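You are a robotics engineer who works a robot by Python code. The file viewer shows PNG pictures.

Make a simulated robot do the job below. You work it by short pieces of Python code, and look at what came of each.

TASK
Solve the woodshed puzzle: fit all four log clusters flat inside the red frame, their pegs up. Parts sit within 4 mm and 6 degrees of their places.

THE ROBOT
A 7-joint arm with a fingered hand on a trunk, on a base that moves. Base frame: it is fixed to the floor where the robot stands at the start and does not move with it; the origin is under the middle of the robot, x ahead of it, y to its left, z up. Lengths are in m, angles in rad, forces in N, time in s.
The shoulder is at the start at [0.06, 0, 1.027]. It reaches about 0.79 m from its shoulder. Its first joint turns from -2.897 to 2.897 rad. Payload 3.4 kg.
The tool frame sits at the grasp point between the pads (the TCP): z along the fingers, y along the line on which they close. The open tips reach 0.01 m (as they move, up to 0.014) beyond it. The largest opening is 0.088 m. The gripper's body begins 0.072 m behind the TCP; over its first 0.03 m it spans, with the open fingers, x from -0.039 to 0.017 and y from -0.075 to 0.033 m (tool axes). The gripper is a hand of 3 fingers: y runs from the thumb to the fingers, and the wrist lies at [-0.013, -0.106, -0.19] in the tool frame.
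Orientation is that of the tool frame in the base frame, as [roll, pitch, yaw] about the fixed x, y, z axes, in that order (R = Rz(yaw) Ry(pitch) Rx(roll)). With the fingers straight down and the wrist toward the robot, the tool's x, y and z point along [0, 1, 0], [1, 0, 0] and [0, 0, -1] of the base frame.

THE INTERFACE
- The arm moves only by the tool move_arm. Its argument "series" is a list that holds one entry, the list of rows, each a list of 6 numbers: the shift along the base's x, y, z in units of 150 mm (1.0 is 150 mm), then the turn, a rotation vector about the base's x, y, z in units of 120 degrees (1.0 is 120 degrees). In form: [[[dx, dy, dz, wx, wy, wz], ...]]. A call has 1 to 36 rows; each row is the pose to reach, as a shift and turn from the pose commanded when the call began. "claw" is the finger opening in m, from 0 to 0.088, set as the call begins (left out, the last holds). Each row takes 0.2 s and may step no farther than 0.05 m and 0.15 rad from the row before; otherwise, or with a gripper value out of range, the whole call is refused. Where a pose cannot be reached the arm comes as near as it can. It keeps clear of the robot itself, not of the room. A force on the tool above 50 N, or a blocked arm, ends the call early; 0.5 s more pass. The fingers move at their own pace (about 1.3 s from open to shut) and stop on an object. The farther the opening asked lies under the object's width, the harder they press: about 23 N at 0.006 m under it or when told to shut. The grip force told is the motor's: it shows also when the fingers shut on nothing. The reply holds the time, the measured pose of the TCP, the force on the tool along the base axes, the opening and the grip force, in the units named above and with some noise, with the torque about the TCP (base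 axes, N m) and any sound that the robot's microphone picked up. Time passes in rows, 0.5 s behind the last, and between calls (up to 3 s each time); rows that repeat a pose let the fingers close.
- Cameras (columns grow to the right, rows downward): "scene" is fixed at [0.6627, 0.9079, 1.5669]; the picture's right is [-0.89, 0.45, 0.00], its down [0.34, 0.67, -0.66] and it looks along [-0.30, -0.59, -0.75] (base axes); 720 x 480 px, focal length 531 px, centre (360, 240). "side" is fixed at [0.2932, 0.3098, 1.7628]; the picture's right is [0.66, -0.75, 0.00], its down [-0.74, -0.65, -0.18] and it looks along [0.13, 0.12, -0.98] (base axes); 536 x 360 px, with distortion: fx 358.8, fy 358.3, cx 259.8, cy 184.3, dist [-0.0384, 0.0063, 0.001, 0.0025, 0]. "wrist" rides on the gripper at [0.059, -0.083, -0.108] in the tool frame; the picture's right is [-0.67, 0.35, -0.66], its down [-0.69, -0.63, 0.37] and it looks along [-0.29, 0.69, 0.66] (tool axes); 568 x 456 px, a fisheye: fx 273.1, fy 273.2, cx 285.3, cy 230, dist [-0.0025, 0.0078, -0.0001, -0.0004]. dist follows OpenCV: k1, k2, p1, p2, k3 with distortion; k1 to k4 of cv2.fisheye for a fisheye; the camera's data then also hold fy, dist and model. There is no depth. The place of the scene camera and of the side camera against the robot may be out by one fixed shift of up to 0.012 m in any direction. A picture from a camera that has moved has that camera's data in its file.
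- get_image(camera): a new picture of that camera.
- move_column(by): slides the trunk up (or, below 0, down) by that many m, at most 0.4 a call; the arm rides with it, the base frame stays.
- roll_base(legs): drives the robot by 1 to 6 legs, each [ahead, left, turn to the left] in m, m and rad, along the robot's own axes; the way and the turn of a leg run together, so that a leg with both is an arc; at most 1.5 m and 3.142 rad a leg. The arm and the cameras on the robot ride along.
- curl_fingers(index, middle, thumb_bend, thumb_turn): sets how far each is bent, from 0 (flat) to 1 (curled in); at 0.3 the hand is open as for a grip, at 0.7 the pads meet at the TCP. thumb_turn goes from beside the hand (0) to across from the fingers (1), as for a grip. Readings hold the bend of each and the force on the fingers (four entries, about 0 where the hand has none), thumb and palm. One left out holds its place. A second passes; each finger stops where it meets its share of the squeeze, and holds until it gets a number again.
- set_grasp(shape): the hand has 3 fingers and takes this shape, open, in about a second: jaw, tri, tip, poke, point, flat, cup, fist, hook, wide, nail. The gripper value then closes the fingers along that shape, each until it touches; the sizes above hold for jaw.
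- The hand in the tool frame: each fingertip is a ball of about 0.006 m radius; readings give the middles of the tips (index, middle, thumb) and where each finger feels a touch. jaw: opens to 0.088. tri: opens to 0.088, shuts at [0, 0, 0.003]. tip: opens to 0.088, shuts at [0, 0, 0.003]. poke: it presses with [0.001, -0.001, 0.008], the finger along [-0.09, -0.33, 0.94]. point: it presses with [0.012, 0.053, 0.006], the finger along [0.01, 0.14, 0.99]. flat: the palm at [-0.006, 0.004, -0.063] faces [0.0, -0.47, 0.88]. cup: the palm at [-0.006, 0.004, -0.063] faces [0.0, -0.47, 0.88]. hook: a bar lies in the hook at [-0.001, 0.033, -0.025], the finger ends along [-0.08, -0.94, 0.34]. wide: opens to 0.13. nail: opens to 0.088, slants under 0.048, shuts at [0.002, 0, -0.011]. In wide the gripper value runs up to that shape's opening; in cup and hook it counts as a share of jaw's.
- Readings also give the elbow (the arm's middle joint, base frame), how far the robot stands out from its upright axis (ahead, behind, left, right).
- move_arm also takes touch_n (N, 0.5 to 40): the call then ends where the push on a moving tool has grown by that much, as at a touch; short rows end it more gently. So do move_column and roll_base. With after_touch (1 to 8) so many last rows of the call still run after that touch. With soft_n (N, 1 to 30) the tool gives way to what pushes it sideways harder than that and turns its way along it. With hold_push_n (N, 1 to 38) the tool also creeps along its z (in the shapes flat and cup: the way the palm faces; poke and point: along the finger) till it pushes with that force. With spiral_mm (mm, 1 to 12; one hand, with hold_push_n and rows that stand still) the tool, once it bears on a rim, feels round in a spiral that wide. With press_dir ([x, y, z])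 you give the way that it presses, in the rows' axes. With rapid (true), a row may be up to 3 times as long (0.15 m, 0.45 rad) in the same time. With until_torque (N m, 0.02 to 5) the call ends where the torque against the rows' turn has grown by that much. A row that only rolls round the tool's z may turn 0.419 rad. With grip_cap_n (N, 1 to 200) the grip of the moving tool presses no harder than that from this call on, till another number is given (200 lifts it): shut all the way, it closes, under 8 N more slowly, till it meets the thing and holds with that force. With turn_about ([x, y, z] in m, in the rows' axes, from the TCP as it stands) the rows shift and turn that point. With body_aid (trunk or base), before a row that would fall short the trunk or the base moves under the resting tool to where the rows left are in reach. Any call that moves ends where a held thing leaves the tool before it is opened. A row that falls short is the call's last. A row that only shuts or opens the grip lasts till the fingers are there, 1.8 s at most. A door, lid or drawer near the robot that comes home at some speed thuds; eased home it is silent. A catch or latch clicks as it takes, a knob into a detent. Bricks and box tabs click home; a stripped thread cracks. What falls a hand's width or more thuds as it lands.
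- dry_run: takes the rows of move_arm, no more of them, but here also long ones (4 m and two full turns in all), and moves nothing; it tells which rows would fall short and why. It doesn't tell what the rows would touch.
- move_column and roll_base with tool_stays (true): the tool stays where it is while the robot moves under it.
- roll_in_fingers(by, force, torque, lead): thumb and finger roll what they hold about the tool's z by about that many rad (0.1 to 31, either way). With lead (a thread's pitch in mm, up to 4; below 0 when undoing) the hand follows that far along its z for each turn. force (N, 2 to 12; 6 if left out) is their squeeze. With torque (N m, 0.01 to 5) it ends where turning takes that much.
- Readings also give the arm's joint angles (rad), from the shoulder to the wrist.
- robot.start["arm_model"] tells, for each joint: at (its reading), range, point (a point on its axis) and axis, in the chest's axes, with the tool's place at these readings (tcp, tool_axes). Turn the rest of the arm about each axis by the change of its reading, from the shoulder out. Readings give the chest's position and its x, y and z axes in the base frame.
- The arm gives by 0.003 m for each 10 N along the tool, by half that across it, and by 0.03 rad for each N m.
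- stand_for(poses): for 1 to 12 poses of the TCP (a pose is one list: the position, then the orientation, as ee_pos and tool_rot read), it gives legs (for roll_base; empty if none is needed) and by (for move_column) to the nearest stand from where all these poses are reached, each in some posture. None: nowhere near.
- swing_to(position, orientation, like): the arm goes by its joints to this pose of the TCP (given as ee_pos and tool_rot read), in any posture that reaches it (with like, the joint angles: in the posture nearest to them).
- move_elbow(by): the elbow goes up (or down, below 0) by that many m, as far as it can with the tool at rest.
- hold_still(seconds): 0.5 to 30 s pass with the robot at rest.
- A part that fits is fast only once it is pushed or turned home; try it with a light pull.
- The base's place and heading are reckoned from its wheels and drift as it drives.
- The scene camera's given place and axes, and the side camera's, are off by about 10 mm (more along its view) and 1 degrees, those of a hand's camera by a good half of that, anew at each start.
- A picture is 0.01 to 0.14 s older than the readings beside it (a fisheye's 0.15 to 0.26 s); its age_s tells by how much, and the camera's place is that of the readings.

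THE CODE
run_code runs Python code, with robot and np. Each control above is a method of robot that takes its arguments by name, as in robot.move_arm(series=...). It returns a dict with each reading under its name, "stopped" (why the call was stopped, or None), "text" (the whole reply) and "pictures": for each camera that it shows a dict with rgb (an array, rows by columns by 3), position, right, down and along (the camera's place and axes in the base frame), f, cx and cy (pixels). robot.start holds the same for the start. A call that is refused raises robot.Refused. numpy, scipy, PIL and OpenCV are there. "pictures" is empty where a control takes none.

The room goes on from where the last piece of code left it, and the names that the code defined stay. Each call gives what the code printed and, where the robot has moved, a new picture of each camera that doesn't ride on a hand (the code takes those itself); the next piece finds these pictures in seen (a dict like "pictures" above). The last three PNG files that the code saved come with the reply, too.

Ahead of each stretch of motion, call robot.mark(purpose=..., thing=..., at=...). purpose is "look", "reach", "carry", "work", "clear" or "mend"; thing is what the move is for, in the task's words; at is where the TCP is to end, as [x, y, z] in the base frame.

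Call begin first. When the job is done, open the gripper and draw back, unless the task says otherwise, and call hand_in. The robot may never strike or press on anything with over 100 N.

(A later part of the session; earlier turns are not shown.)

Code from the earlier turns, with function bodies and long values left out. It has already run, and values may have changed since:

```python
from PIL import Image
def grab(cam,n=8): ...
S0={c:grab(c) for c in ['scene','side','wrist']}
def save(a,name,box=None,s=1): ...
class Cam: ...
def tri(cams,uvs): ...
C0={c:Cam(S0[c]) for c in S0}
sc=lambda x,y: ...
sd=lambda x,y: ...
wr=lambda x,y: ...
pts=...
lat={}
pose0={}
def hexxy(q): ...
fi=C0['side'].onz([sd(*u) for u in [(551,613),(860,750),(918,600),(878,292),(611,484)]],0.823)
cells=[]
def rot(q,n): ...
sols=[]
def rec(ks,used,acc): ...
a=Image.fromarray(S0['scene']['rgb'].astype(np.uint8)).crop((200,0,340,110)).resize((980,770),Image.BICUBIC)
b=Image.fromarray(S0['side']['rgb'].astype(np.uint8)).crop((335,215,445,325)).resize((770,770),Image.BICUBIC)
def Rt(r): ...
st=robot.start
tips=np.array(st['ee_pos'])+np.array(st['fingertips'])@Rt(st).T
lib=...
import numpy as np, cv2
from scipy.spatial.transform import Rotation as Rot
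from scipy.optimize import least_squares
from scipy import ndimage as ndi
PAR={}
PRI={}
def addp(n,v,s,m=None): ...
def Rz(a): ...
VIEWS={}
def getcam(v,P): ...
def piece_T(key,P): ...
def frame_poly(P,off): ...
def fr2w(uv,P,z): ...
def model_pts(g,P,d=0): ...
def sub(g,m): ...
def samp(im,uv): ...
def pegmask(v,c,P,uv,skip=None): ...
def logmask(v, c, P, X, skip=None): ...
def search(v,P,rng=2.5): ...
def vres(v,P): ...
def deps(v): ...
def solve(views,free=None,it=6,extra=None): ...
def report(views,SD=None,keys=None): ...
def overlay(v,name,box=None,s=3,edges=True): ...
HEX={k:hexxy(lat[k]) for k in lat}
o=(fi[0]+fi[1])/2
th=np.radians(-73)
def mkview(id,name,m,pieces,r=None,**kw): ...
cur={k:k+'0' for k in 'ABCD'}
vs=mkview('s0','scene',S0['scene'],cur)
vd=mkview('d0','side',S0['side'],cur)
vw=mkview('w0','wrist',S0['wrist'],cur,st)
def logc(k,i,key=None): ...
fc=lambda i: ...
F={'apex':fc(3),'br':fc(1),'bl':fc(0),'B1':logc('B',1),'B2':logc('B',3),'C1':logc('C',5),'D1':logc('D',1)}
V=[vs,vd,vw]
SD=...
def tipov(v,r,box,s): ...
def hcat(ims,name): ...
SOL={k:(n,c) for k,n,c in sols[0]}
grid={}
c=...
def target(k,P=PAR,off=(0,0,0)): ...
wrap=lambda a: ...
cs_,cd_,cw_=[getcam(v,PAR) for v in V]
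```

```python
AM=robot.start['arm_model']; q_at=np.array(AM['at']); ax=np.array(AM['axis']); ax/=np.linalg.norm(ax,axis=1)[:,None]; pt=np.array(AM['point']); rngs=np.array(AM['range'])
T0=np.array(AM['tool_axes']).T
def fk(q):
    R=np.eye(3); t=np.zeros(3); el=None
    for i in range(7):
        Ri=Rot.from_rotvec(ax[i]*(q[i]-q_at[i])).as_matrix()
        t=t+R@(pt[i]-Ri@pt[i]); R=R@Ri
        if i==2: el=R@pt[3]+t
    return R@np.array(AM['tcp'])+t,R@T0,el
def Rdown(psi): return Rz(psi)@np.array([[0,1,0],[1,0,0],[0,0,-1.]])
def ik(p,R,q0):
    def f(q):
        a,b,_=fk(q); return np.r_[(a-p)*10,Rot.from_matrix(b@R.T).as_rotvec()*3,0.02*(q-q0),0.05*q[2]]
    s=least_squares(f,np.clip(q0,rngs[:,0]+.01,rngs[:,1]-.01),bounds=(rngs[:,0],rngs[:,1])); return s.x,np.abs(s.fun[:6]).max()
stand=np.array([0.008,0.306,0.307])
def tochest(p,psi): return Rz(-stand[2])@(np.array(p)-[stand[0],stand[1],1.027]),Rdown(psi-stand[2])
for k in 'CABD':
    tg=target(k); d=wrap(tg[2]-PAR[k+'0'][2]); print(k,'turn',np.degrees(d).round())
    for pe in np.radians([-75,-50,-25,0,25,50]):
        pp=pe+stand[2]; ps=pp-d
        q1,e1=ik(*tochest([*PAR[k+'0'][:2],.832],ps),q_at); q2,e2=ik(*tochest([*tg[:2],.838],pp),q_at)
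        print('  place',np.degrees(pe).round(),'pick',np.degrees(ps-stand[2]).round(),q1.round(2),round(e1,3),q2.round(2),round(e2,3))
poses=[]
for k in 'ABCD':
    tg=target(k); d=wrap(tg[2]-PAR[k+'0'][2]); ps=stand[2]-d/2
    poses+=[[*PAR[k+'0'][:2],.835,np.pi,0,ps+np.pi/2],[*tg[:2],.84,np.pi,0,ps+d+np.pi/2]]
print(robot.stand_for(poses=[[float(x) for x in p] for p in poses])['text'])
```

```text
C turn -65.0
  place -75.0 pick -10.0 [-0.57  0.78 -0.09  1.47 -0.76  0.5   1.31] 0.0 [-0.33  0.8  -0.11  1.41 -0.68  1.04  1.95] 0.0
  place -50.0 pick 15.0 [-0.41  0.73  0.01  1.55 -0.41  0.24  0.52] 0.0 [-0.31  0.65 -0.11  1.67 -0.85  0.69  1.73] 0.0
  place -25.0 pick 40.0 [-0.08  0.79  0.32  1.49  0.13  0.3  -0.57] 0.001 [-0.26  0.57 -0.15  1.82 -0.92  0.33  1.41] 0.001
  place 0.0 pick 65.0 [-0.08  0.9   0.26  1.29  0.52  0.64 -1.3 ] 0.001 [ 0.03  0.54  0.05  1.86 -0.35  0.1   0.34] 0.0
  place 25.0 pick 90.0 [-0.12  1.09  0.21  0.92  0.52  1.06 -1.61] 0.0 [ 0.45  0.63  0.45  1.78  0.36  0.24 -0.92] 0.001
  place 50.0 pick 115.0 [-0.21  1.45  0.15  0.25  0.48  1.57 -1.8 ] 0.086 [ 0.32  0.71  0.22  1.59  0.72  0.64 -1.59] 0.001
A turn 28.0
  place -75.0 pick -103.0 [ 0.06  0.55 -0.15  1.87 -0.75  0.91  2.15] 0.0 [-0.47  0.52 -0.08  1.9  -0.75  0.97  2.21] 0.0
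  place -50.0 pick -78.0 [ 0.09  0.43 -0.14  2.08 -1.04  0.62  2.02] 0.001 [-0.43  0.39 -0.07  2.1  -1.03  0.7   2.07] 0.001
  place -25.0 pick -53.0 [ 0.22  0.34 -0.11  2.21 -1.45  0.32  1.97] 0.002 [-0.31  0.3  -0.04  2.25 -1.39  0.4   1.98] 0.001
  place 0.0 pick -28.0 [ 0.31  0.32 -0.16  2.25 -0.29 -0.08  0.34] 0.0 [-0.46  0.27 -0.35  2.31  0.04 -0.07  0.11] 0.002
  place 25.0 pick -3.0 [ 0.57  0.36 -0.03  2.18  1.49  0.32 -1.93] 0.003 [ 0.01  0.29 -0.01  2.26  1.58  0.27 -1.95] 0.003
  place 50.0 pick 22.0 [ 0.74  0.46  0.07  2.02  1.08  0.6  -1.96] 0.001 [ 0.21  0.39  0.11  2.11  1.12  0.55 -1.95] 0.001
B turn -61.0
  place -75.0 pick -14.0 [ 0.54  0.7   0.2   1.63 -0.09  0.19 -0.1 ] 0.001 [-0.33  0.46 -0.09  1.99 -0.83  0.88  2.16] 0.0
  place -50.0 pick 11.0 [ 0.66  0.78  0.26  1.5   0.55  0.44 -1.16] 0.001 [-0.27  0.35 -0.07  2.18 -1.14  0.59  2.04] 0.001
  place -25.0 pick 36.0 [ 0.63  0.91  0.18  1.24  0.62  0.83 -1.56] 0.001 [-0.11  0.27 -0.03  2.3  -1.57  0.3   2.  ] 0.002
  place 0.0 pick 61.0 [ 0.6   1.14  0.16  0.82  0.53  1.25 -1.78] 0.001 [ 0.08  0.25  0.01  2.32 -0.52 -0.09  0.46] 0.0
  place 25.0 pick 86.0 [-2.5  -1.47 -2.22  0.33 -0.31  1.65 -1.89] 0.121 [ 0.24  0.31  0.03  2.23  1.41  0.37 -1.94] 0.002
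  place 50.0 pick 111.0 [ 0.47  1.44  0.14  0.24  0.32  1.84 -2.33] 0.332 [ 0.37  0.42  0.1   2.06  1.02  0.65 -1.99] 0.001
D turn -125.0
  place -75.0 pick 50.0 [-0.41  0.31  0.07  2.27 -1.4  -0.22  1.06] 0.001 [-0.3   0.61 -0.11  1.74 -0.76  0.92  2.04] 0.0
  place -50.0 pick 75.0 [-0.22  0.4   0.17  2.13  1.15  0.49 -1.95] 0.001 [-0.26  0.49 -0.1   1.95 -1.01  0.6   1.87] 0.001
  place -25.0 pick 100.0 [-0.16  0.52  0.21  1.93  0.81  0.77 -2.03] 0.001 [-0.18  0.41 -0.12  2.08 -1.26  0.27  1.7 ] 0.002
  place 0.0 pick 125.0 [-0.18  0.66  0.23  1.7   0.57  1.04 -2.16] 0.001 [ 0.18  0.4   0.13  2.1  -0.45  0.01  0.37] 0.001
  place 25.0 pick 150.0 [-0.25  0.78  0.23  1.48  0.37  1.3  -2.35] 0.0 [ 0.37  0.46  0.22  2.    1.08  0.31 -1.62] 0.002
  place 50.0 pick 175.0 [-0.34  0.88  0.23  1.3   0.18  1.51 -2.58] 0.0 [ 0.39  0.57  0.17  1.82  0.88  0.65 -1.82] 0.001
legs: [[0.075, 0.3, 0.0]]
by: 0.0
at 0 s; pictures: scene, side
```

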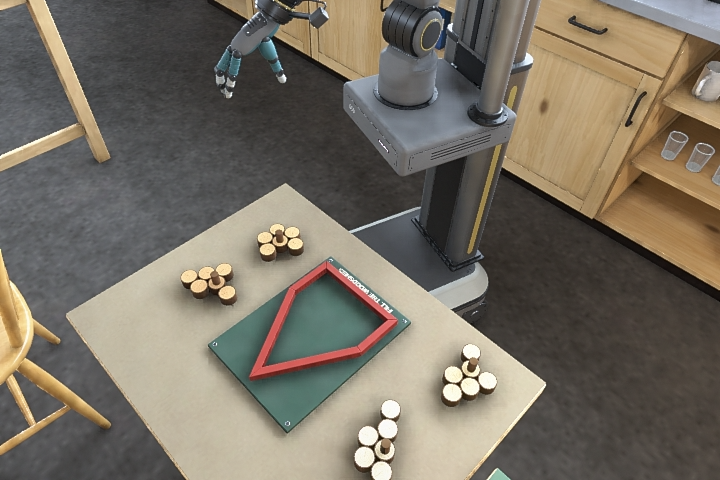

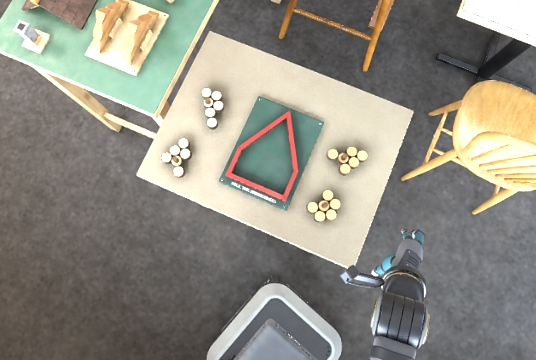

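```python
def tochest(p,psi,h=1.027): return Rz(-stand[2])@(np.array(p)-[stand[0],stand[1],h]),Rdown(psi-stand[2])
for h in (0.90,0.86):
  print('chest',h)
  for k in 'CABD':
    tg=target(k); d=wrap(tg[2]-PAR[k+'0'][2]); print(k,'turn',np.degrees(d).round())
    for pe in np.radians({'C':[-50,-25,0],'A':[-25,0,25],'B':[-60,-40,-20],'D':[-75,-50,-25]}[k]):
        pp=pe+stand[2]; ps=pp-d
        q1,e1=ik(*tochest([*PAR[k+'0'][:2],.832],ps,h),q_at); q2,e2=ik(*tochest([*tg[:2],.838],pp,h),q_at)
        print('  place',np.degrees(pe).round(),'pick',np.degrees(ps-stand[2]).round(),q1.round(2),round(e1,3),q2.round(2),round(e2,3),'elbow z',round(fk(q1)[2][2]+h,2))
```

```text
chest 0.9
C turn -65.0
  place -50.0 pick 15.0 [-0.38  0.51  0.05  1.46 -0.22  0.54  0.3 ] 0.0 [-0.26  0.43 -0.06  1.56 -0.69  0.94  1.44] 0.0 elbow z 1.11
  place -25.0 pick 40.0 [-0.21  0.56  0.15  1.39  0.27  0.61 -0.56] 0.0 [-0.17  0.32 -0.04  1.72 -0.57  0.62  0.96] 0.0 elbow z 1.1
  place 0.0 pick 65.0 [-0.15  0.69  0.17  1.18  0.49  0.9  -1.12] 0.0 [ 0.    0.29  0.03  1.76 -0.05  0.45  0.06] 0.0 elbow z 1.08
A turn 28.0
  place -25.0 pick -53.0 [ 0.25  0.02 -0.07  2.12 -0.7   0.56  1.13] 0.0 [-0.27 -0.02  0.01  2.15 -0.73  0.63  1.22] 0.0 elbow z 1.16
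  place 0.0 pick -28.0 [ 0.38 -0.02 -0.09  2.16 -0.06  0.35  0.08] 0.0 [-0.15 -0.07 -0.02  2.2  -0.22  0.38  0.3 ] 0.0 elbow z 1.16
  place 25.0 pick -3.0 [ 0.52  0.05 -0.08  2.09  0.66  0.53 -1.04] 0.001 [-0.03 -0.03 -0.04  2.15  0.58  0.5  -0.9 ] 0.001 elbow z 1.16
B turn -61.0
  place -60.0 pick 1.0 [ 0.5   0.5   0.08  1.47  0.4   0.62 -0.73] 0.0 [-0.24  0.1  -0.02  2.   -0.76  0.98  1.69] 0.0 elbow z 1.11
  place -40.0 pick 21.0 [ 0.56  0.61  0.1   1.31  0.56  0.86 -1.16] 0.0 [-0.17 -0.01 -0.01  2.13 -0.76  0.72  1.37] 0.0 elbow z 1.09
  place -20.0 pick 41.0 [ 0.59  0.77  0.12  1.05  0.57  1.15 -1.42] 0.0 [-0.07 -0.07 -0.02  2.2  -0.55  0.47  0.82] 0.0 elbow z 1.06
D turn -125.0
  place -75.0 pick 50.0 [-0.46 -0.02  0.02  2.17  0.56  0.45 -0.83] 0.001 [-0.26  0.37 -0.06  1.64 -0.68  1.18  1.8 ] 0.0 elbow z 1.16
  place -50.0 pick 75.0 [-0.33  0.09  0.05  2.03  0.77  0.75 -1.44] 0.001 [-0.21  0.22 -0.04  1.85 -0.74  0.86  1.48] 0.0 elbow z 1.16
  place -25.0 pick 100.0 [-0.26  0.25  0.1   1.84  0.72  1.06 -1.76] 0.001 [-0.1   0.12 -0.03  1.97 -0.59  0.54  0.94] 0.0 elbow z 1.14
chest 0.86
C turn -65.0
  place -50.0 pick 15.0 [-0.38  0.47  0.05  1.39 -0.19  0.65  0.26] 0.0 [-0.25  0.39 -0.05  1.49 -0.65  1.03  1.36] 0.0 elbow z 1.08
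  place -25.0 pick 40.0 [-0.23  0.52  0.12  1.32  0.25  0.72 -0.52] 0.0 [-0.16  0.27 -0.03  1.65 -0.5   0.72  0.87] 0.0 elbow z 1.07
  place 0.0 pick 65.0 [-0.16  0.67  0.15  1.09  0.47  1.   -1.06] 0.0 [-0.01  0.24  0.01  1.69 -0.03  0.57  0.04] 0.0 elbow z 1.04
A turn 28.0
  place -25.0 pick -53.0 [ 0.26 -0.04 -0.06  2.05 -0.59  0.67  1.  ] 0.0 [-0.26 -0.08  0.01  2.07 -0.62  0.74  1.09] 0.0 elbow z 1.12
  place 0.0 pick -28.0 [ 0.36 -0.08 -0.1   2.08 -0.06  0.49  0.08] 0.0 [-0.16 -0.13 -0.03  2.12 -0.17  0.52  0.25] 0.0 elbow z 1.12
  place 25.0 pick -3.0 [ 0.49 -0.01 -0.11  2.02  0.54  0.64 -0.9 ] 0.001 [-0.05 -0.09 -0.07  2.07  0.47  0.61 -0.76] 0.001 elbow z 1.12
B turn -61.0
  place -60.0 pick 1.0 [ 0.48  0.46  0.06  1.4   0.37  0.72 -0.67] 0.0 [-0.23  0.04 -0.01  1.93 -0.71  1.07  1.59] 0.0 elbow z 1.08
  place -40.0 pick 21.0 [ 0.55  0.58  0.08  1.23  0.53  0.96 -1.08] 0.0 [-0.16 -0.07 -0.    2.05 -0.67  0.82  1.24] 0.0 elbow z 1.06
  place -20.0 pick 41.0 [ 0.58  0.75  0.11  0.95  0.56  1.25 -1.35] 0.0 [-0.07 -0.13 -0.02  2.12 -0.44  0.59  0.7 ] 0.0 elbow z 1.03
D turn -125.0
  place -75.0 pick 50.0 [-0.49 -0.09 -0.    2.1   0.44  0.57 -0.7 ] 0.001 [-0.26  0.33 -0.05  1.57 -0.66  1.28  1.73] 0.0 elbow z 1.12
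  place -50.0 pick 75.0 [-0.35  0.03  0.03  1.96  0.69  0.85 -1.32] 0.001 [-0.2   0.17 -0.03  1.78 -0.68  0.95  1.38] 0.0 elbow z 1.12
  place -25.0 pick 100.0 [-0.27  0.2   0.08  1.77  0.69  1.15 -1.68] 0.0 [-0.09  0.07 -0.03  1.9  -0.5   0.65  0.83] 0.0 elbow z 1.11
at 0 s; pictures: none, as the robot has not moved
```

```python
def show(r,keys=('stopped','time_s','ee_pos','tool_rot','force','torque','grip_width','gripper_force','finger forces','fingertips','joint angles','robot x, y, heading','chest position')):
    print(r['text'])
robot.mark(purpose='reach',thing='log clusters',at=[0.40,0.56,1.057])
r=robot.roll_base(legs=[[0.052,0.302,0.307]]); show(r)
r1=r
S1={c:grab(c,6) for c in ['scene','side','wrist']}
save(S1['wrist']['rgb'],'a.png',s=2)
print({k:v for k,v in S1['wrist'].items() if k!='rgb'})
```

```text
time_s: 2.3
ee_pos: [0.3973, 0.5565, 1.0579]
tool_rot: [3.139, 0.002, 1.872]
force: [0.4, -0.6, -0.3]
torque: [0.01, 0.0, 0.0]
grip_width: 0.0878
gripper_force: 0.0
shape: jaw
bend: [0.3, 0.3, 0.3, 0.97]
finger forces: [0.0, 0.0, 0.1, 0.0, 0.0, 0.1]
fingertips: [[0.0053, 0.049, 0.0028], [-0.0087, 0.0504, 0.0029], [-0.0006, -0.05, 0.0013]]
joint angles: [-0.304, -0.154, 0.063, 1.97, -0.316, 0.738, 0.539]
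elbow: [0.0596, 0.3223, 1.2877]
trunk travel left (down, up): [-0.5, 0.09]
robot x, y, heading: [0.0029, 0.3022, 0.303]
stands out: [0.512, 0.272, 0.277, 0.262]
chest position: [0.006, 0.3053, 1.0266]
chest axes: [[0.9545, 0.2983, 0.0005], [-0.2983, 0.9545, -0.0009], [-0.0007, 0.0007, 1.0]]
{'position': array([0.3003, 0.587 , 1.1651]), 'right': array([ 0.5316, -0.5348,  0.6568]), 'down': array([-0.3952, -0.8425, -0.3662]), 'along': array([ 0.7491, -0.0649, -0.6592]), 'f': 273.1, 'cx': 285.3, 'cy': 230.0, 'fy': 273.2, 'dist': array([-0.0025,  0.0078, -0.0001, -0.0004]), 'model': 'fisheye', 'age_s': 0.171, 'std': np.float32(4.984524)}
at 2 s; pictures: scene, side, a.png
```

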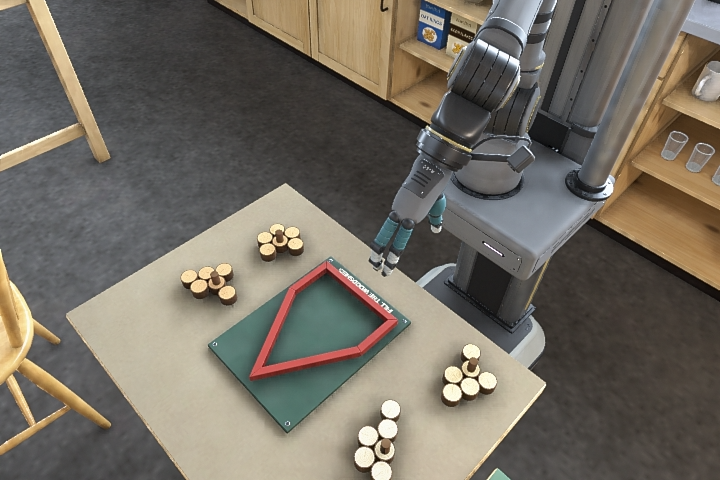

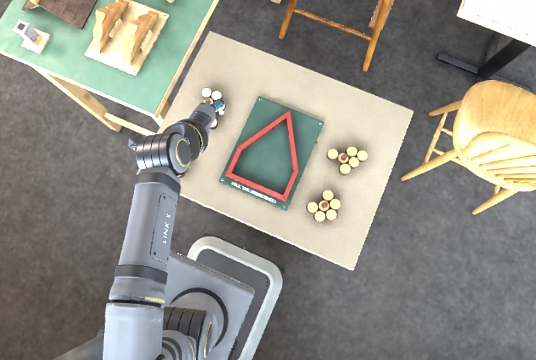

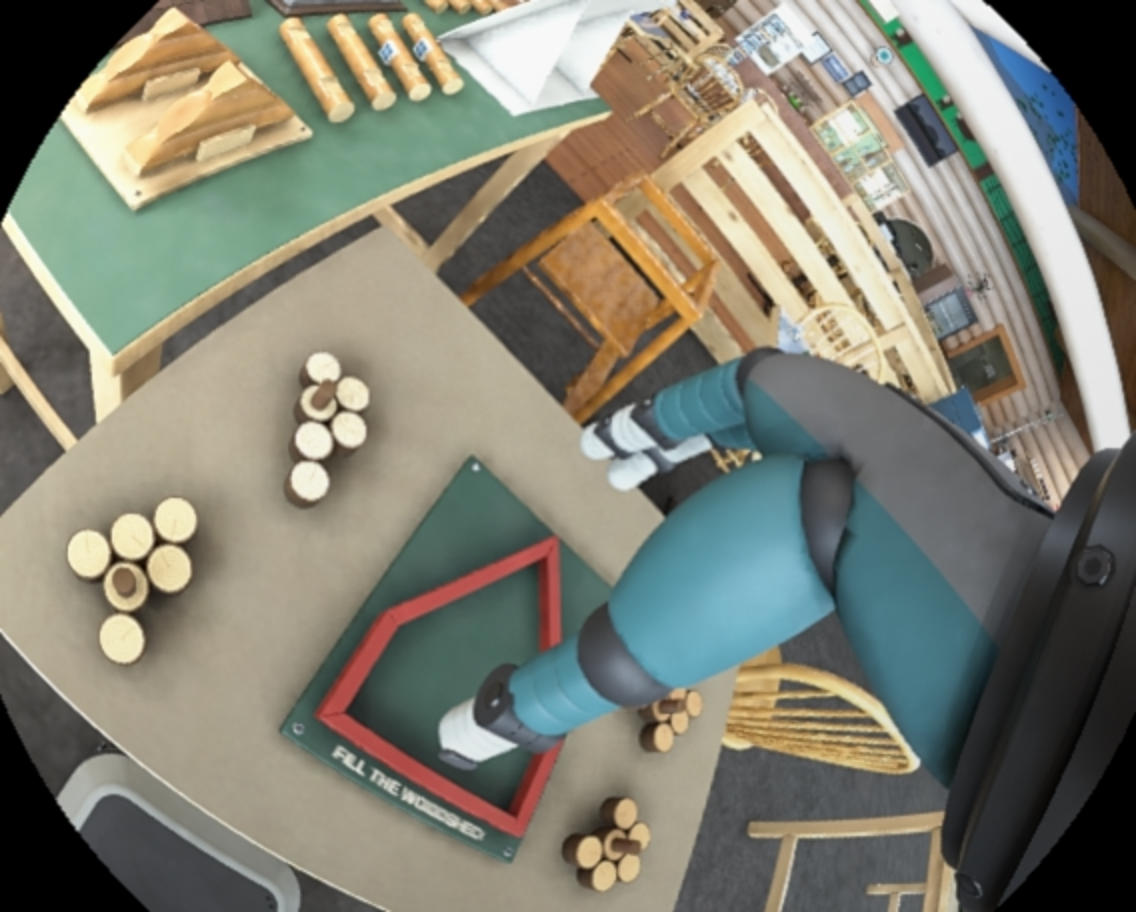

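```python
W1=grab('wrist',10); print(W1['std'],W1['position'],W1['along'],np.abs(W1['rgb']-S1['wrist']['rgb']).mean())
addp('odo',[0,0,0],[.008,.008,.015])
for v in V: v['odo']='odo'
def handmask(v,r):
    im=v['rgb']; c=getcam(v,PAR)
    teal=(im[...,2]>im[...,0]+35)&(im[...,2]>im[...,1]-3)
    m=ndi.binary_opening(teal,iterations=2); m=ndi.binary_dilation(m,iterations=5).astype(np.uint8)
    R=Rt(r); p=np.array(r['ee_pos'])
    for i,t in enumerate(r['fingertips']):
        kn=np.array([[0.008,0.045,-0.045],[-0.016,0.045,-0.045],[0.0,-0.035,-0.045]][i])
        for s in np.linspace(0,.8,9):
            X=p+R@(np.array(t)*(1-s)+kn*s); u=c.proj(X)[0]; rr=(0.0095+0.004*s)/np.linalg.norm(X-c.p)*c.fx
            cv2.circle(m,(int(u[0]),int(u[1])),int(rr),1,-1)
    return m.astype(bool)
v1=mkview('w1','wrist',W1,cur,r1); v1['mask']=handmask(v1,r1)
v1['pts']=[(logc('D',1),wr(122,638),1),(logc('D',5),wr(176,519),1),(logc('C',5),wr(310,479),1),(logc('C',1),wr(322,367),1),(fc(0),wr(316,716),1),(fc(1),wr(521,837),1),(fc(3),wr(559,536),1)]
V=[vs,vd,vw,v1]
SD=solve(V,it=4); v1['pts']=[]
for rng in (2.5,1.5):
    for v in V: search(v,PAR,rng)
    SD=solve(V,it=4)
report(V,SD)
overlay(v1,'a.png',(0,150,380,456),4)
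hcat([np.array(Image.fromarray(W1['rgb'].astype(np.uint8)).crop(b).resize((800,800),Image.BICUBIC)) for b in [(42,272,82,312),(140,178,180,218)]],'b.png')
```

```text
5.1373134 [0.3003 0.587  1.1651] [ 0.7491 -0.0649 -0.6592] 0.89816386
s0 807 med|r| px 0.095 p90 0.29
d0 849 med|r| px 0.107 p90 0.28
w0 441 med|r| px 0.105 p90 0.27
w1 697 med|r| px 0.127 p90 0.36
scene [-0.0005  0.0065 -0.0056 -0.0065 -0.0243  0.0079] +- [0.0061 0.0075 0.0048 0.0013 0.004  0.0044]
side [-0.0023  0.0041 -0.0031  0.0038  0.009   0.0001] +- [0.0045 0.0045 0.0062 0.0032 0.003  0.0057]
wrist [-0.0015  0.0007 -0.001   0.0053  0.0013  0.0071] +- [0.0036 0.0036 0.0036 0.004  0.0027 0.004 ]
bias_scene [-0.027  -0.0278] +- [0.0655 0.1559]
bias_side [0.0288 0.001 ] +- [0.0448 0.109 ]
bias_wrist [-0.0971 -0.0034] +- [0.0702 0.1691]
zt [0.8215] +- [0.0054]
zf [0.8231] +- [0.0054]
pitch [0.0299] +- [0.0003]
rb [0.0138] +- [0.0002]
bh [0.006] +- [0.004]
pegh [0.024] +- [0.005]
fdim [0.0753 0.0156 0.0155 0.0124] +- [0.0008 0.0036 0.0018 0.0005]
frame [ 0.4209  0.4413 -1.2635] +- [0.0053 0.0043 0.0061]
A0 [0.4784 0.266  0.3358] +- [0.0047 0.0053 0.0064]
B0 [0.6125 0.3091 1.8986] +- [0.0052 0.0053 0.0065]
C0 [0.4908 0.692  0.9206] +- [0.0042 0.0038 0.0063]
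D0 [ 0.3115  0.6429 -2.2216] +- [0.0036 0.0036 0.0063]
w0 [ 0.     -0.      0.0002 -0.0002  0.0001  0.0001] +- [0.0005 0.0005 0.0004 0.0016 0.0017 0.002 ]
odo [-0.0005 -0.001  -0.0001] +- [0.0028 0.0041 0.0029]
w1 [ 0.      0.     -0.0002 -0.0002  0.0003  0.    ] +- [0.0005 0.0005 0.0004 0.0016 0.0017 0.002 ]
at 2 s; pictures: a.png, b.png
```

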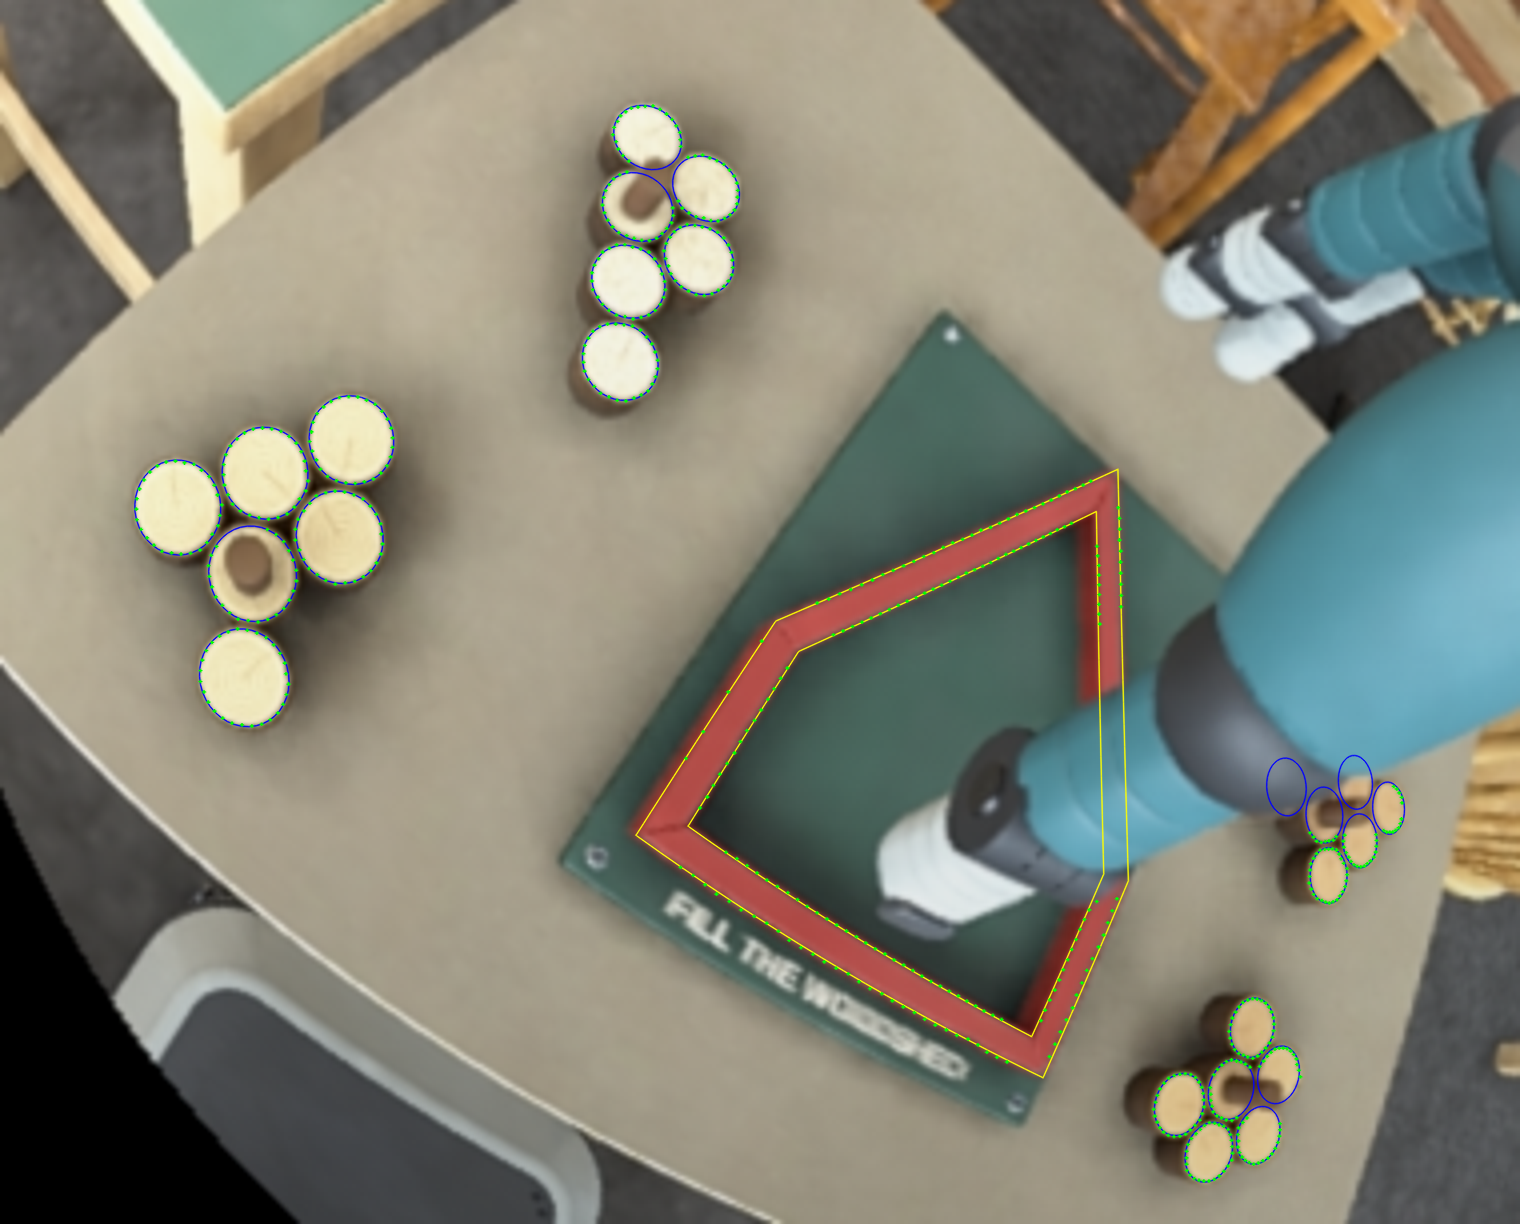

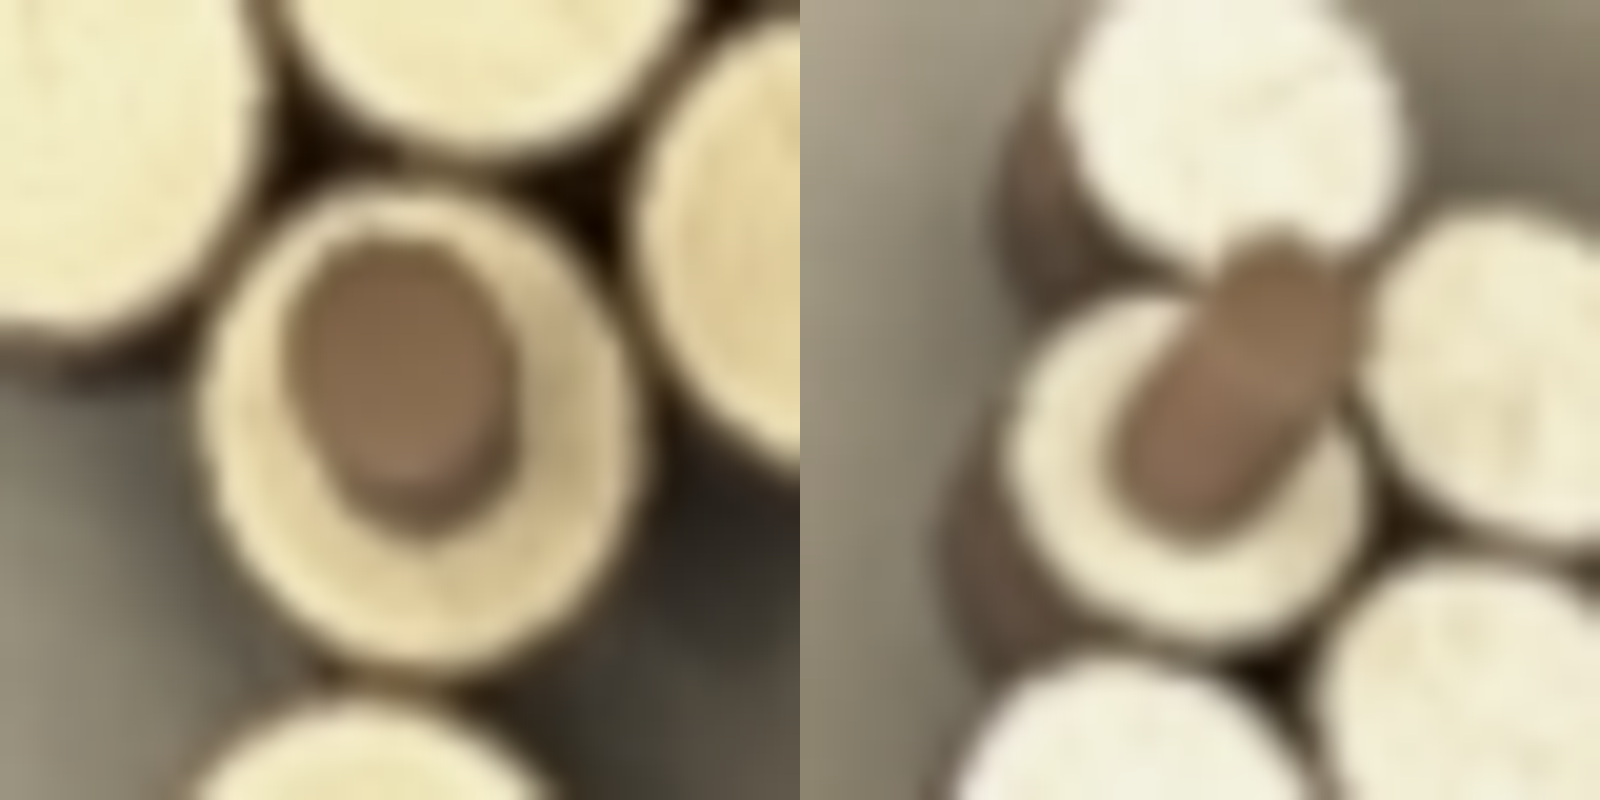

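```python
robot.mark(purpose='reach',thing='log cluster for the roof',at=[0.397,0.557,0.925])
r=robot.move_column(by=-0.13); show(r); r2=r
W2=grab('wrist',10)
def addwrist(id,m,r,pieces,rngs_=(4,2,1.5),free=None,**kw):
    v=mkview(id,'wrist',m,pieces,r,**kw); v['mask']=handmask(v,r)
    for rng in rngs_:
        search(v,PAR,rng); solve([v],free=[id]+(free or []),it=3)
    return v
v2=addwrist('w2',W2,r2,cur); V.append(v2)
for rng in (1.5,):
    SD=solve(V,it=3)
    for v in V: search(v,PAR,rng)
    SD=solve(V,it=3)
report(V,SD)
overlay(v2,'a.png',(0,100,400,456),3)
```

```text
time_s: 4.4
ee_pos: [0.3979, 0.5557, 0.927]
tool_rot: [3.139, 0.002, 1.872]
force: [-0.2, -0.6, -0.1]
torque: [0.0, 0.02, 0.01]
grip_width: 0.0878
gripper_force: 0.0
shape: jaw
bend: [0.3, 0.3, 0.3, 0.97]
finger forces: [0.0, 0.1, 0.0, 0.1, 0.1, 0.0]
fingertips: [[0.0053, 0.049, 0.0028], [-0.0087, 0.0504, 0.0029], [-0.0006, -0.05, 0.0013]]
joint angles: [-0.312, -0.152, 0.056, 1.969, -0.318, 0.738, 0.541]
elbow: [0.0604, 0.3194, 1.1603]
trunk travel left (down, up): [-0.37, 0.22]
robot x, y, heading: [0.0028, 0.302, 0.302]
stands out: [0.512, 0.272, 0.277, 0.262]
chest position: [0.0063, 0.3043, 0.8973]
chest axes: [[0.9545, 0.2982, 0.0005], [-0.2982, 0.9545, -0.0007], [-0.0007, 0.0005, 1.0]]
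s0 811 med|r| px 0.099 p90 0.29
d0 846 med|r| px 0.115 p90 0.27
w0 440 med|r| px 0.078 p90 0.3
w1 696 med|r| px 0.094 p90 0.33
w2 657 med|r| px 0.105 p90 0.33
scene [-0.0026  0.0008 -0.0084 -0.0069 -0.0243  0.0081] +- [0.0055 0.005  0.004  0.0012 0.004  0.0044]
side [-0.0016  0.0038 -0.0074  0.0035  0.0085  0.0003] +- [0.0044 0.0044 0.0045 0.0032 0.0029 0.0057]
wrist [-0.0009  0.0006 -0.0016  0.0042  0.0002  0.0066] +- [0.0036 0.0036 0.0036 0.0039 0.0025 0.0039]
bias_scene [0.1551 0.076 ] +- [0.0399 0.1177]
bias_side [0.1402 0.0604] +- [0.0303 0.0838]
bias_wrist [0.0803 0.1085] +- [0.0418 0.135 ]
zt [0.8258] +- [0.004]
zf [0.8275] +- [0.004]
pitch [0.0297] +- [0.0001]
rb [0.0133] +- [0.0001]
bh [0.006] +- [0.004]
pegh [0.024] +- [0.005]
fdim [0.0749 0.0156 0.0156 0.0119] +- [0.0004 0.0036 0.0018 0.0004]
frame [ 0.4203  0.4428 -1.2635] +- [0.0051 0.0039 0.006 ]
A0 [0.4772 0.2692 0.3357] +- [0.0043 0.0041 0.0062]
B0 [0.6101 0.3118 1.8989] +- [0.0043 0.0043 0.0063]
C0 [0.4896 0.6913 0.92  ] +- [0.0037 0.0038 0.0061]
D0 [ 0.3119  0.6426 -2.2216] +- [0.0036 0.0036 0.006 ]
w0 [0.     0.     0.0002 0.0004 0.0002 0.0001] +- [0.0005 0.0005 0.0004 0.0015 0.0016 0.002 ]
odo [-0.0011  0.0022 -0.0002] +- [0.0026 0.0023 0.0026]
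w1 [ 0.0002 -0.0003 -0.     -0.0011  0.0001 -0.0001] +- [0.0004 0.0004 0.0004 0.0013 0.0014 0.0014]
w2 [-0.0002  0.0002 -0.0002  0.0003 -0.0002  0.0001] +- [0.0004 0.0004 0.0005 0.0013 0.0014 0.0014]
at 4 s; pictures: scene, side, a.png
```

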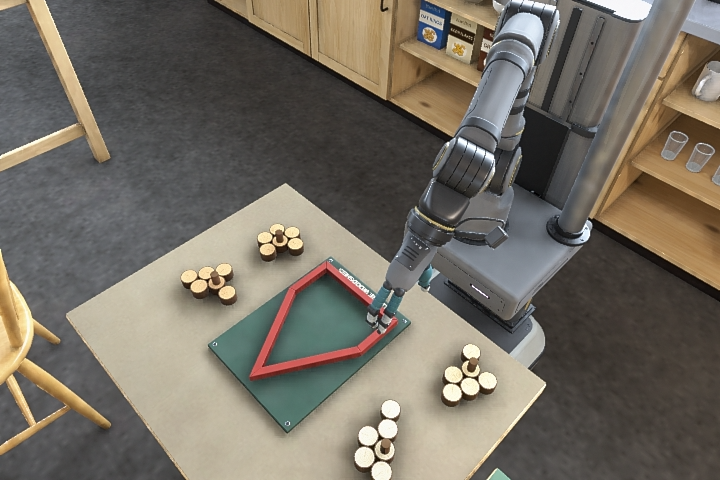

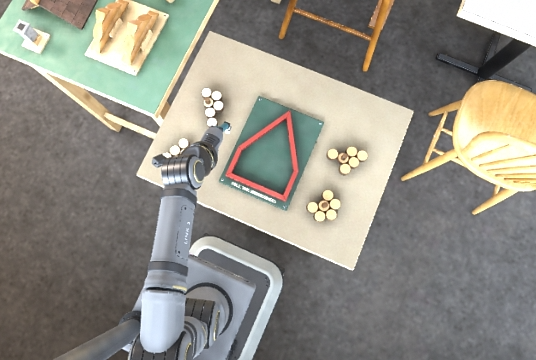

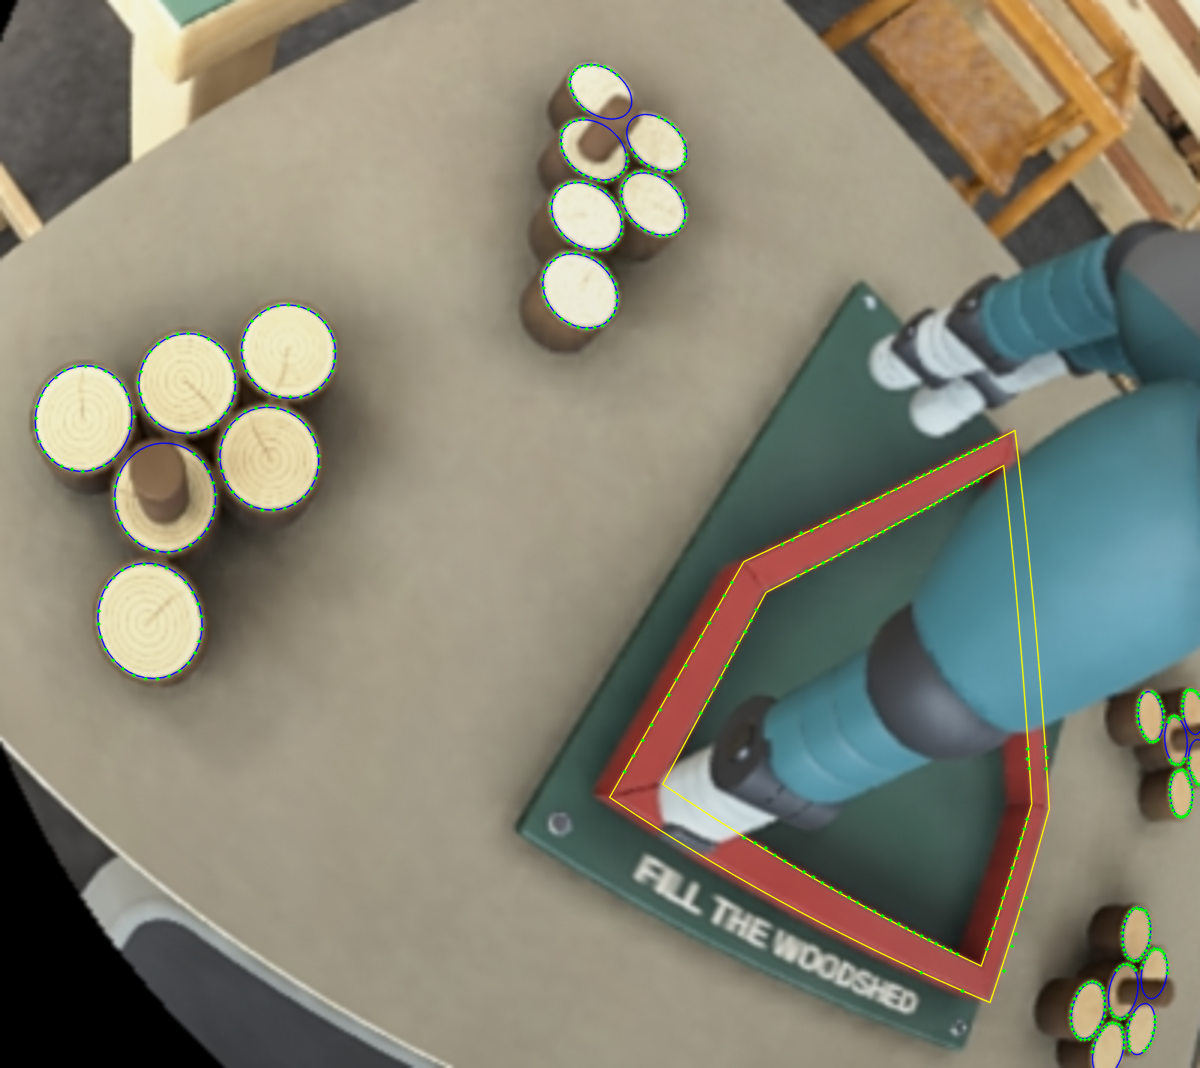

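```python
LAST={'r':r2}
def pose(r=None):
    r=r or LAST['r']; return np.array(r['ee_pos']),Rt(r)
def psi_of(R): return np.arctan2(R[1,1],R[0,1])
def rows_for(ps,Rs,p0,R0):
    return [[float(x) for x in np.r_[(p-p0)/0.15,Rot.from_matrix(R@R0.T).as_rotvec()/np.radians(120)]] for p,R in zip(ps,Rs)]
def ease(s): return 0.5-0.5*np.cos(np.pi*s)
def path(p1,R1,via=None,vmax=0.04,wmax=0.125,hold=1,n=None,rspan=(0,1)):
    """smooth rows from the present pose; via: Bezier control points"""
    p0,R0=pose(); ctrl=np.array([p0]+list(via or [])+[p1],float)
    def bez(t):
        c=ctrl.copy()
        while len(c)>1: c=c[:-1]*(1-t)+c[1:]*t
        return c[0]
    tt=np.linspace(0,1,200); pp=np.array([bez(t) for t in tt]); L=np.r_[0,np.cumsum(np.linalg.norm(np.diff(pp,axis=0),axis=1))]
    rv=Rot.from_matrix(R1@R0.T).as_rotvec()
    for N in ([n] if n else range(2,36)):
        s=ease(np.arange(1,N+1)/N)
        ps=np.array([[np.interp(x*L[-1],L,pp[:,j]) for j in range(3)] for x in s])
        sr=np.clip((s-rspan[0])/(rspan[1]-rspan[0]),0,1)
        if np.linalg.norm(np.diff(np.r_[[p0],ps],axis=0),axis=1).max()<=vmax and np.abs(np.diff(np.r_[0,sr])).max()*np.linalg.norm(rv)<=wmax: break
    Rs=[Rot.from_rotvec(rv*x).as_matrix()@R0 for x in sr]
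    ps=list(ps)+[ps[-1]]*hold; Rs+= [Rs[-1]]*hold
    return rows_for(ps,Rs,p0,R0)
def go(rows,quiet=False,**kw):
    r=robot.move_arm(series=[rows],**kw); LAST['r']=r
    if not quiet: show(r)
    return r
psiC=np.radians(52.6)
def grasp_xy(key,psi,off=(-0.002,0.0)):
    return PAR[key][:2]-(Rdown(psi)@np.r_[off,0])[:2]
p=np.r_[grasp_xy('C0',psiC),0.876]
rows=path(p,Rdown(psiC),via=[np.r_[p[:2],0.915]])
print(len(rows),robot.dry_run(series=[rows])['text'])
robot.mark(purpose='reach',thing='log cluster for the roof',at=[float(x) for x in p])
r3=go(rows,claw=0.04); print(p)
W3=grab('wrist',10); S3={c:grab(c,4) for c in ['scene','side']}
save(W3['rgb'],'a.png',s=2)
```

```text
9 every row is in reach
fingertips at the last pose, as now bent (base frame): [[0.514, 0.735, 0.874], [0.526, 0.727, 0.873], [0.458, 0.653, 0.875]]
time_s: 6.7
ee_pos: [0.4887, 0.692, 0.8763]
tool_rot: [-3.138, 0.001, 2.488]
force: [0.3, -0.9, -0.2]
torque: [0.02, 0.0, 0.01]
grip_width: 0.0403
gripper_force: 0.0
shape: jaw
bend: [0.52, 0.52, 0.5, 1.0]
finger forces: [0.0, 0.1, 0.0, 0.0, 0.0, 0.0]
fingertips: [[0.0044, 0.0261, 0.0036], [-0.0089, 0.0257, 0.0032], [-0.0002, -0.0257, 0.0022]]
joint angles: [-0.215, 0.503, 0.18, 1.321, 0.115, 0.703, -0.335]
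elbow: [0.1966, 0.4055, 1.109]
joints allow a turn about the tool's z of: [1.571, -0.873]
trunk travel left (down, up): [-0.37, 0.22]
robot x, y, heading: [0.0028, 0.302, 0.302]
stands out: [0.631, 0.272, 0.277, 0.262]
chest position: [0.0066, 0.3045, 0.8973]
chest axes: [[0.9545, 0.2982, 0.0001], [-0.2982, 0.9545, -0.0008], [-0.0003, 0.0008, 1.0]]
[0.48797245 0.69251949 0.876     ]
at 7 s; pictures: scene, side, a.png
```

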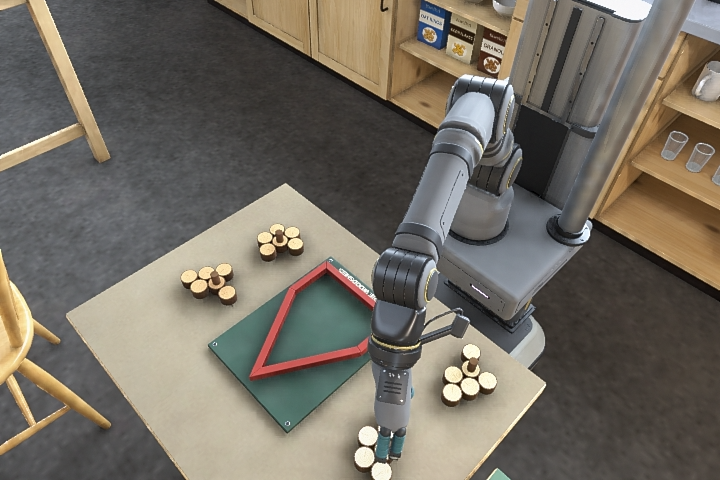

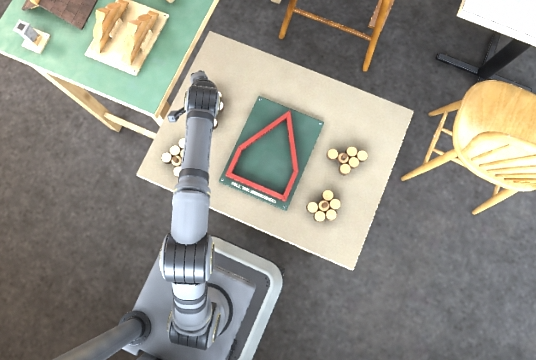

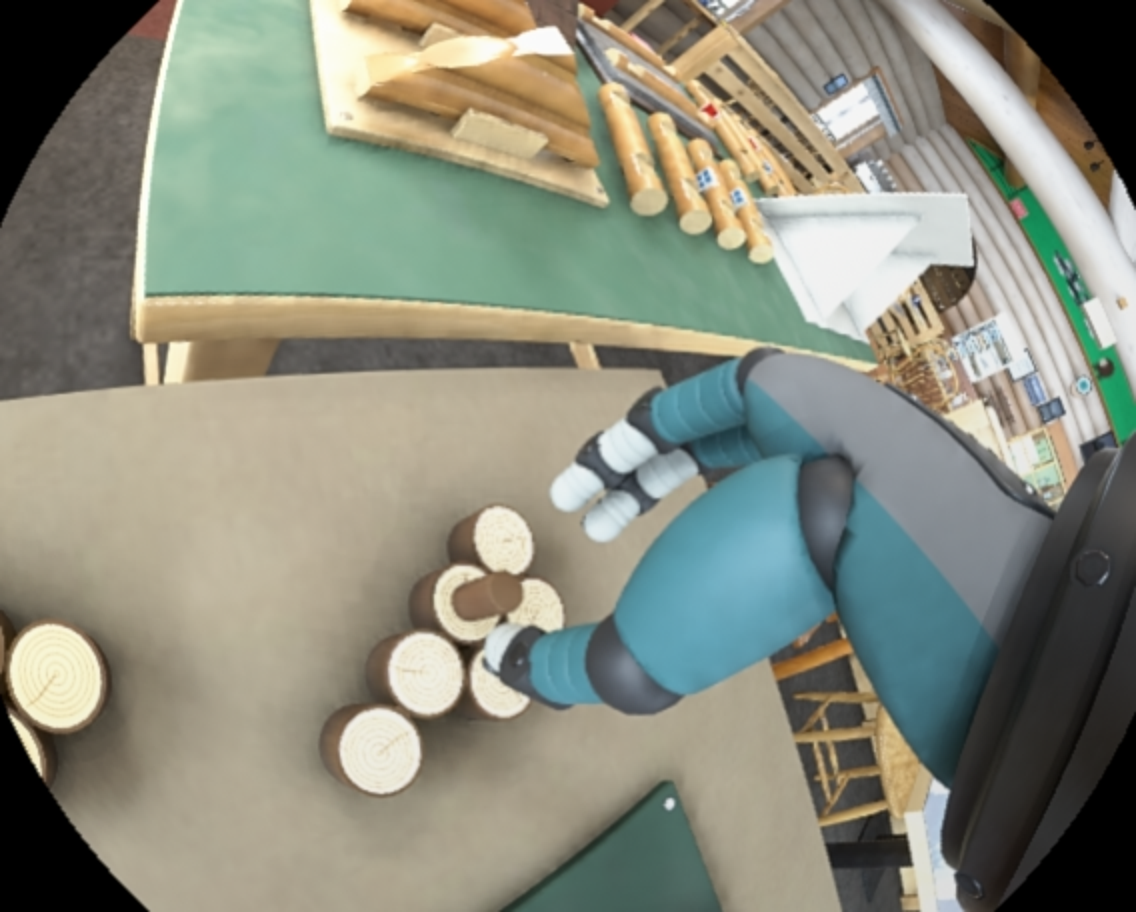

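```python
v3=addwrist('w3',W3,r3,cur,rngs_=(6,3,1.5)); V.append(v3)
SD=solve(V,it=3)
for v in V: search(v,PAR,1.5)
SD=solve(V,it=3)
report(V,SD)
overlay(v3,'a.png',(150,230,330,410),7)
vs3=dict(id='s3',name='scene',cam=Cam(S3['scene']),rgb=S3['scene']['rgb'],odo='odo',pieces={})
hcat([tipov(v3,r3,(225,215,335,355),8),tipov(vs3,r3,(350,390,440,480),10)],'b.png')
save(W3['rgb'],'c.png',(155,245,295,405),8)
```

```text
s0 812 med|r| px 0.073 p90 0.32
d0 847 med|r| px 0.089 p90 0.3
w0 440 med|r| px 0.121 p90 0.26
w1 695 med|r| px 0.123 p90 0.37
w2 656 med|r| px 0.125 p90 0.37
w3 140 med|r| px 0.127 p90 0.36
scene [ 0.0013  0.0022 -0.0082 -0.007  -0.0246  0.0073] +- [0.0038 0.0029 0.0039 0.0012 0.0039 0.0043]
side [ 0.0014  0.0053 -0.0068  0.0036  0.0079 -0.0008] +- [0.0031 0.0031 0.0042 0.0031 0.0029 0.0056]
wrist [-0.0002  0.0038 -0.0015  0.005  -0.      0.0058] +- [0.0012 0.0015 0.0036 0.0038 0.0024 0.0038]
bias_scene [0.1946 0.0792] +- [0.0328 0.1175]
bias_side [0.168  0.0561] +- [0.0267 0.0837]
bias_wrist [0.122  0.1137] +- [0.0344 0.1349]
zt [0.8254] +- [0.0038]
zf [0.8271] +- [0.0038]
pitch [0.0297] +- [0.0001]
rb [0.0133] +- [0.0001]
bh [0.006] +- [0.004]
pegh [0.024] +- [0.005]
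fdim [0.075  0.0156 0.0156 0.0119] +- [0.0003 0.0036 0.0018 0.0004]
frame [ 0.423   0.4441 -1.2649] +- [0.004  0.0021 0.0058]
A0 [0.4798 0.2702 0.3338] +- [0.0031 0.0024 0.0061]
B0 [0.6129 0.3127 1.8972] +- [0.003  0.0028 0.0061]
C0 [0.4927 0.6927 0.9195] +- [0.0014 0.0018 0.0058]
D0 [ 0.3148  0.6442 -2.2229] +- [0.0012 0.0012 0.0058]
w0 [-0.     -0.      0.0002  0.0006  0.      0.0002] +- [0.0005 0.0005 0.0004 0.0015 0.0016 0.0019]
odo [-0.0018  0.0025 -0.0006] +- [0.0024 0.0017 0.0024]
w1 [ 0.0003 -0.0003 -0.     -0.0014 -0.0001 -0.0005] +- [0.0004 0.0004 0.0004 0.0013 0.0014 0.0012]
w2 [-0.0002  0.0002 -0.0003  0.0001 -0.0004 -0.0002] +- [0.0004 0.0004 0.0003 0.0012 0.0013 0.0012]
w3 [-0.0001  0.0001  0.0001 -0.0001  0.0007  0.0005] +- [0.0005 0.0005 0.0004 0.0018 0.0017 0.0013]
at 7 s; pictures: a.png, b.png, c.png
```

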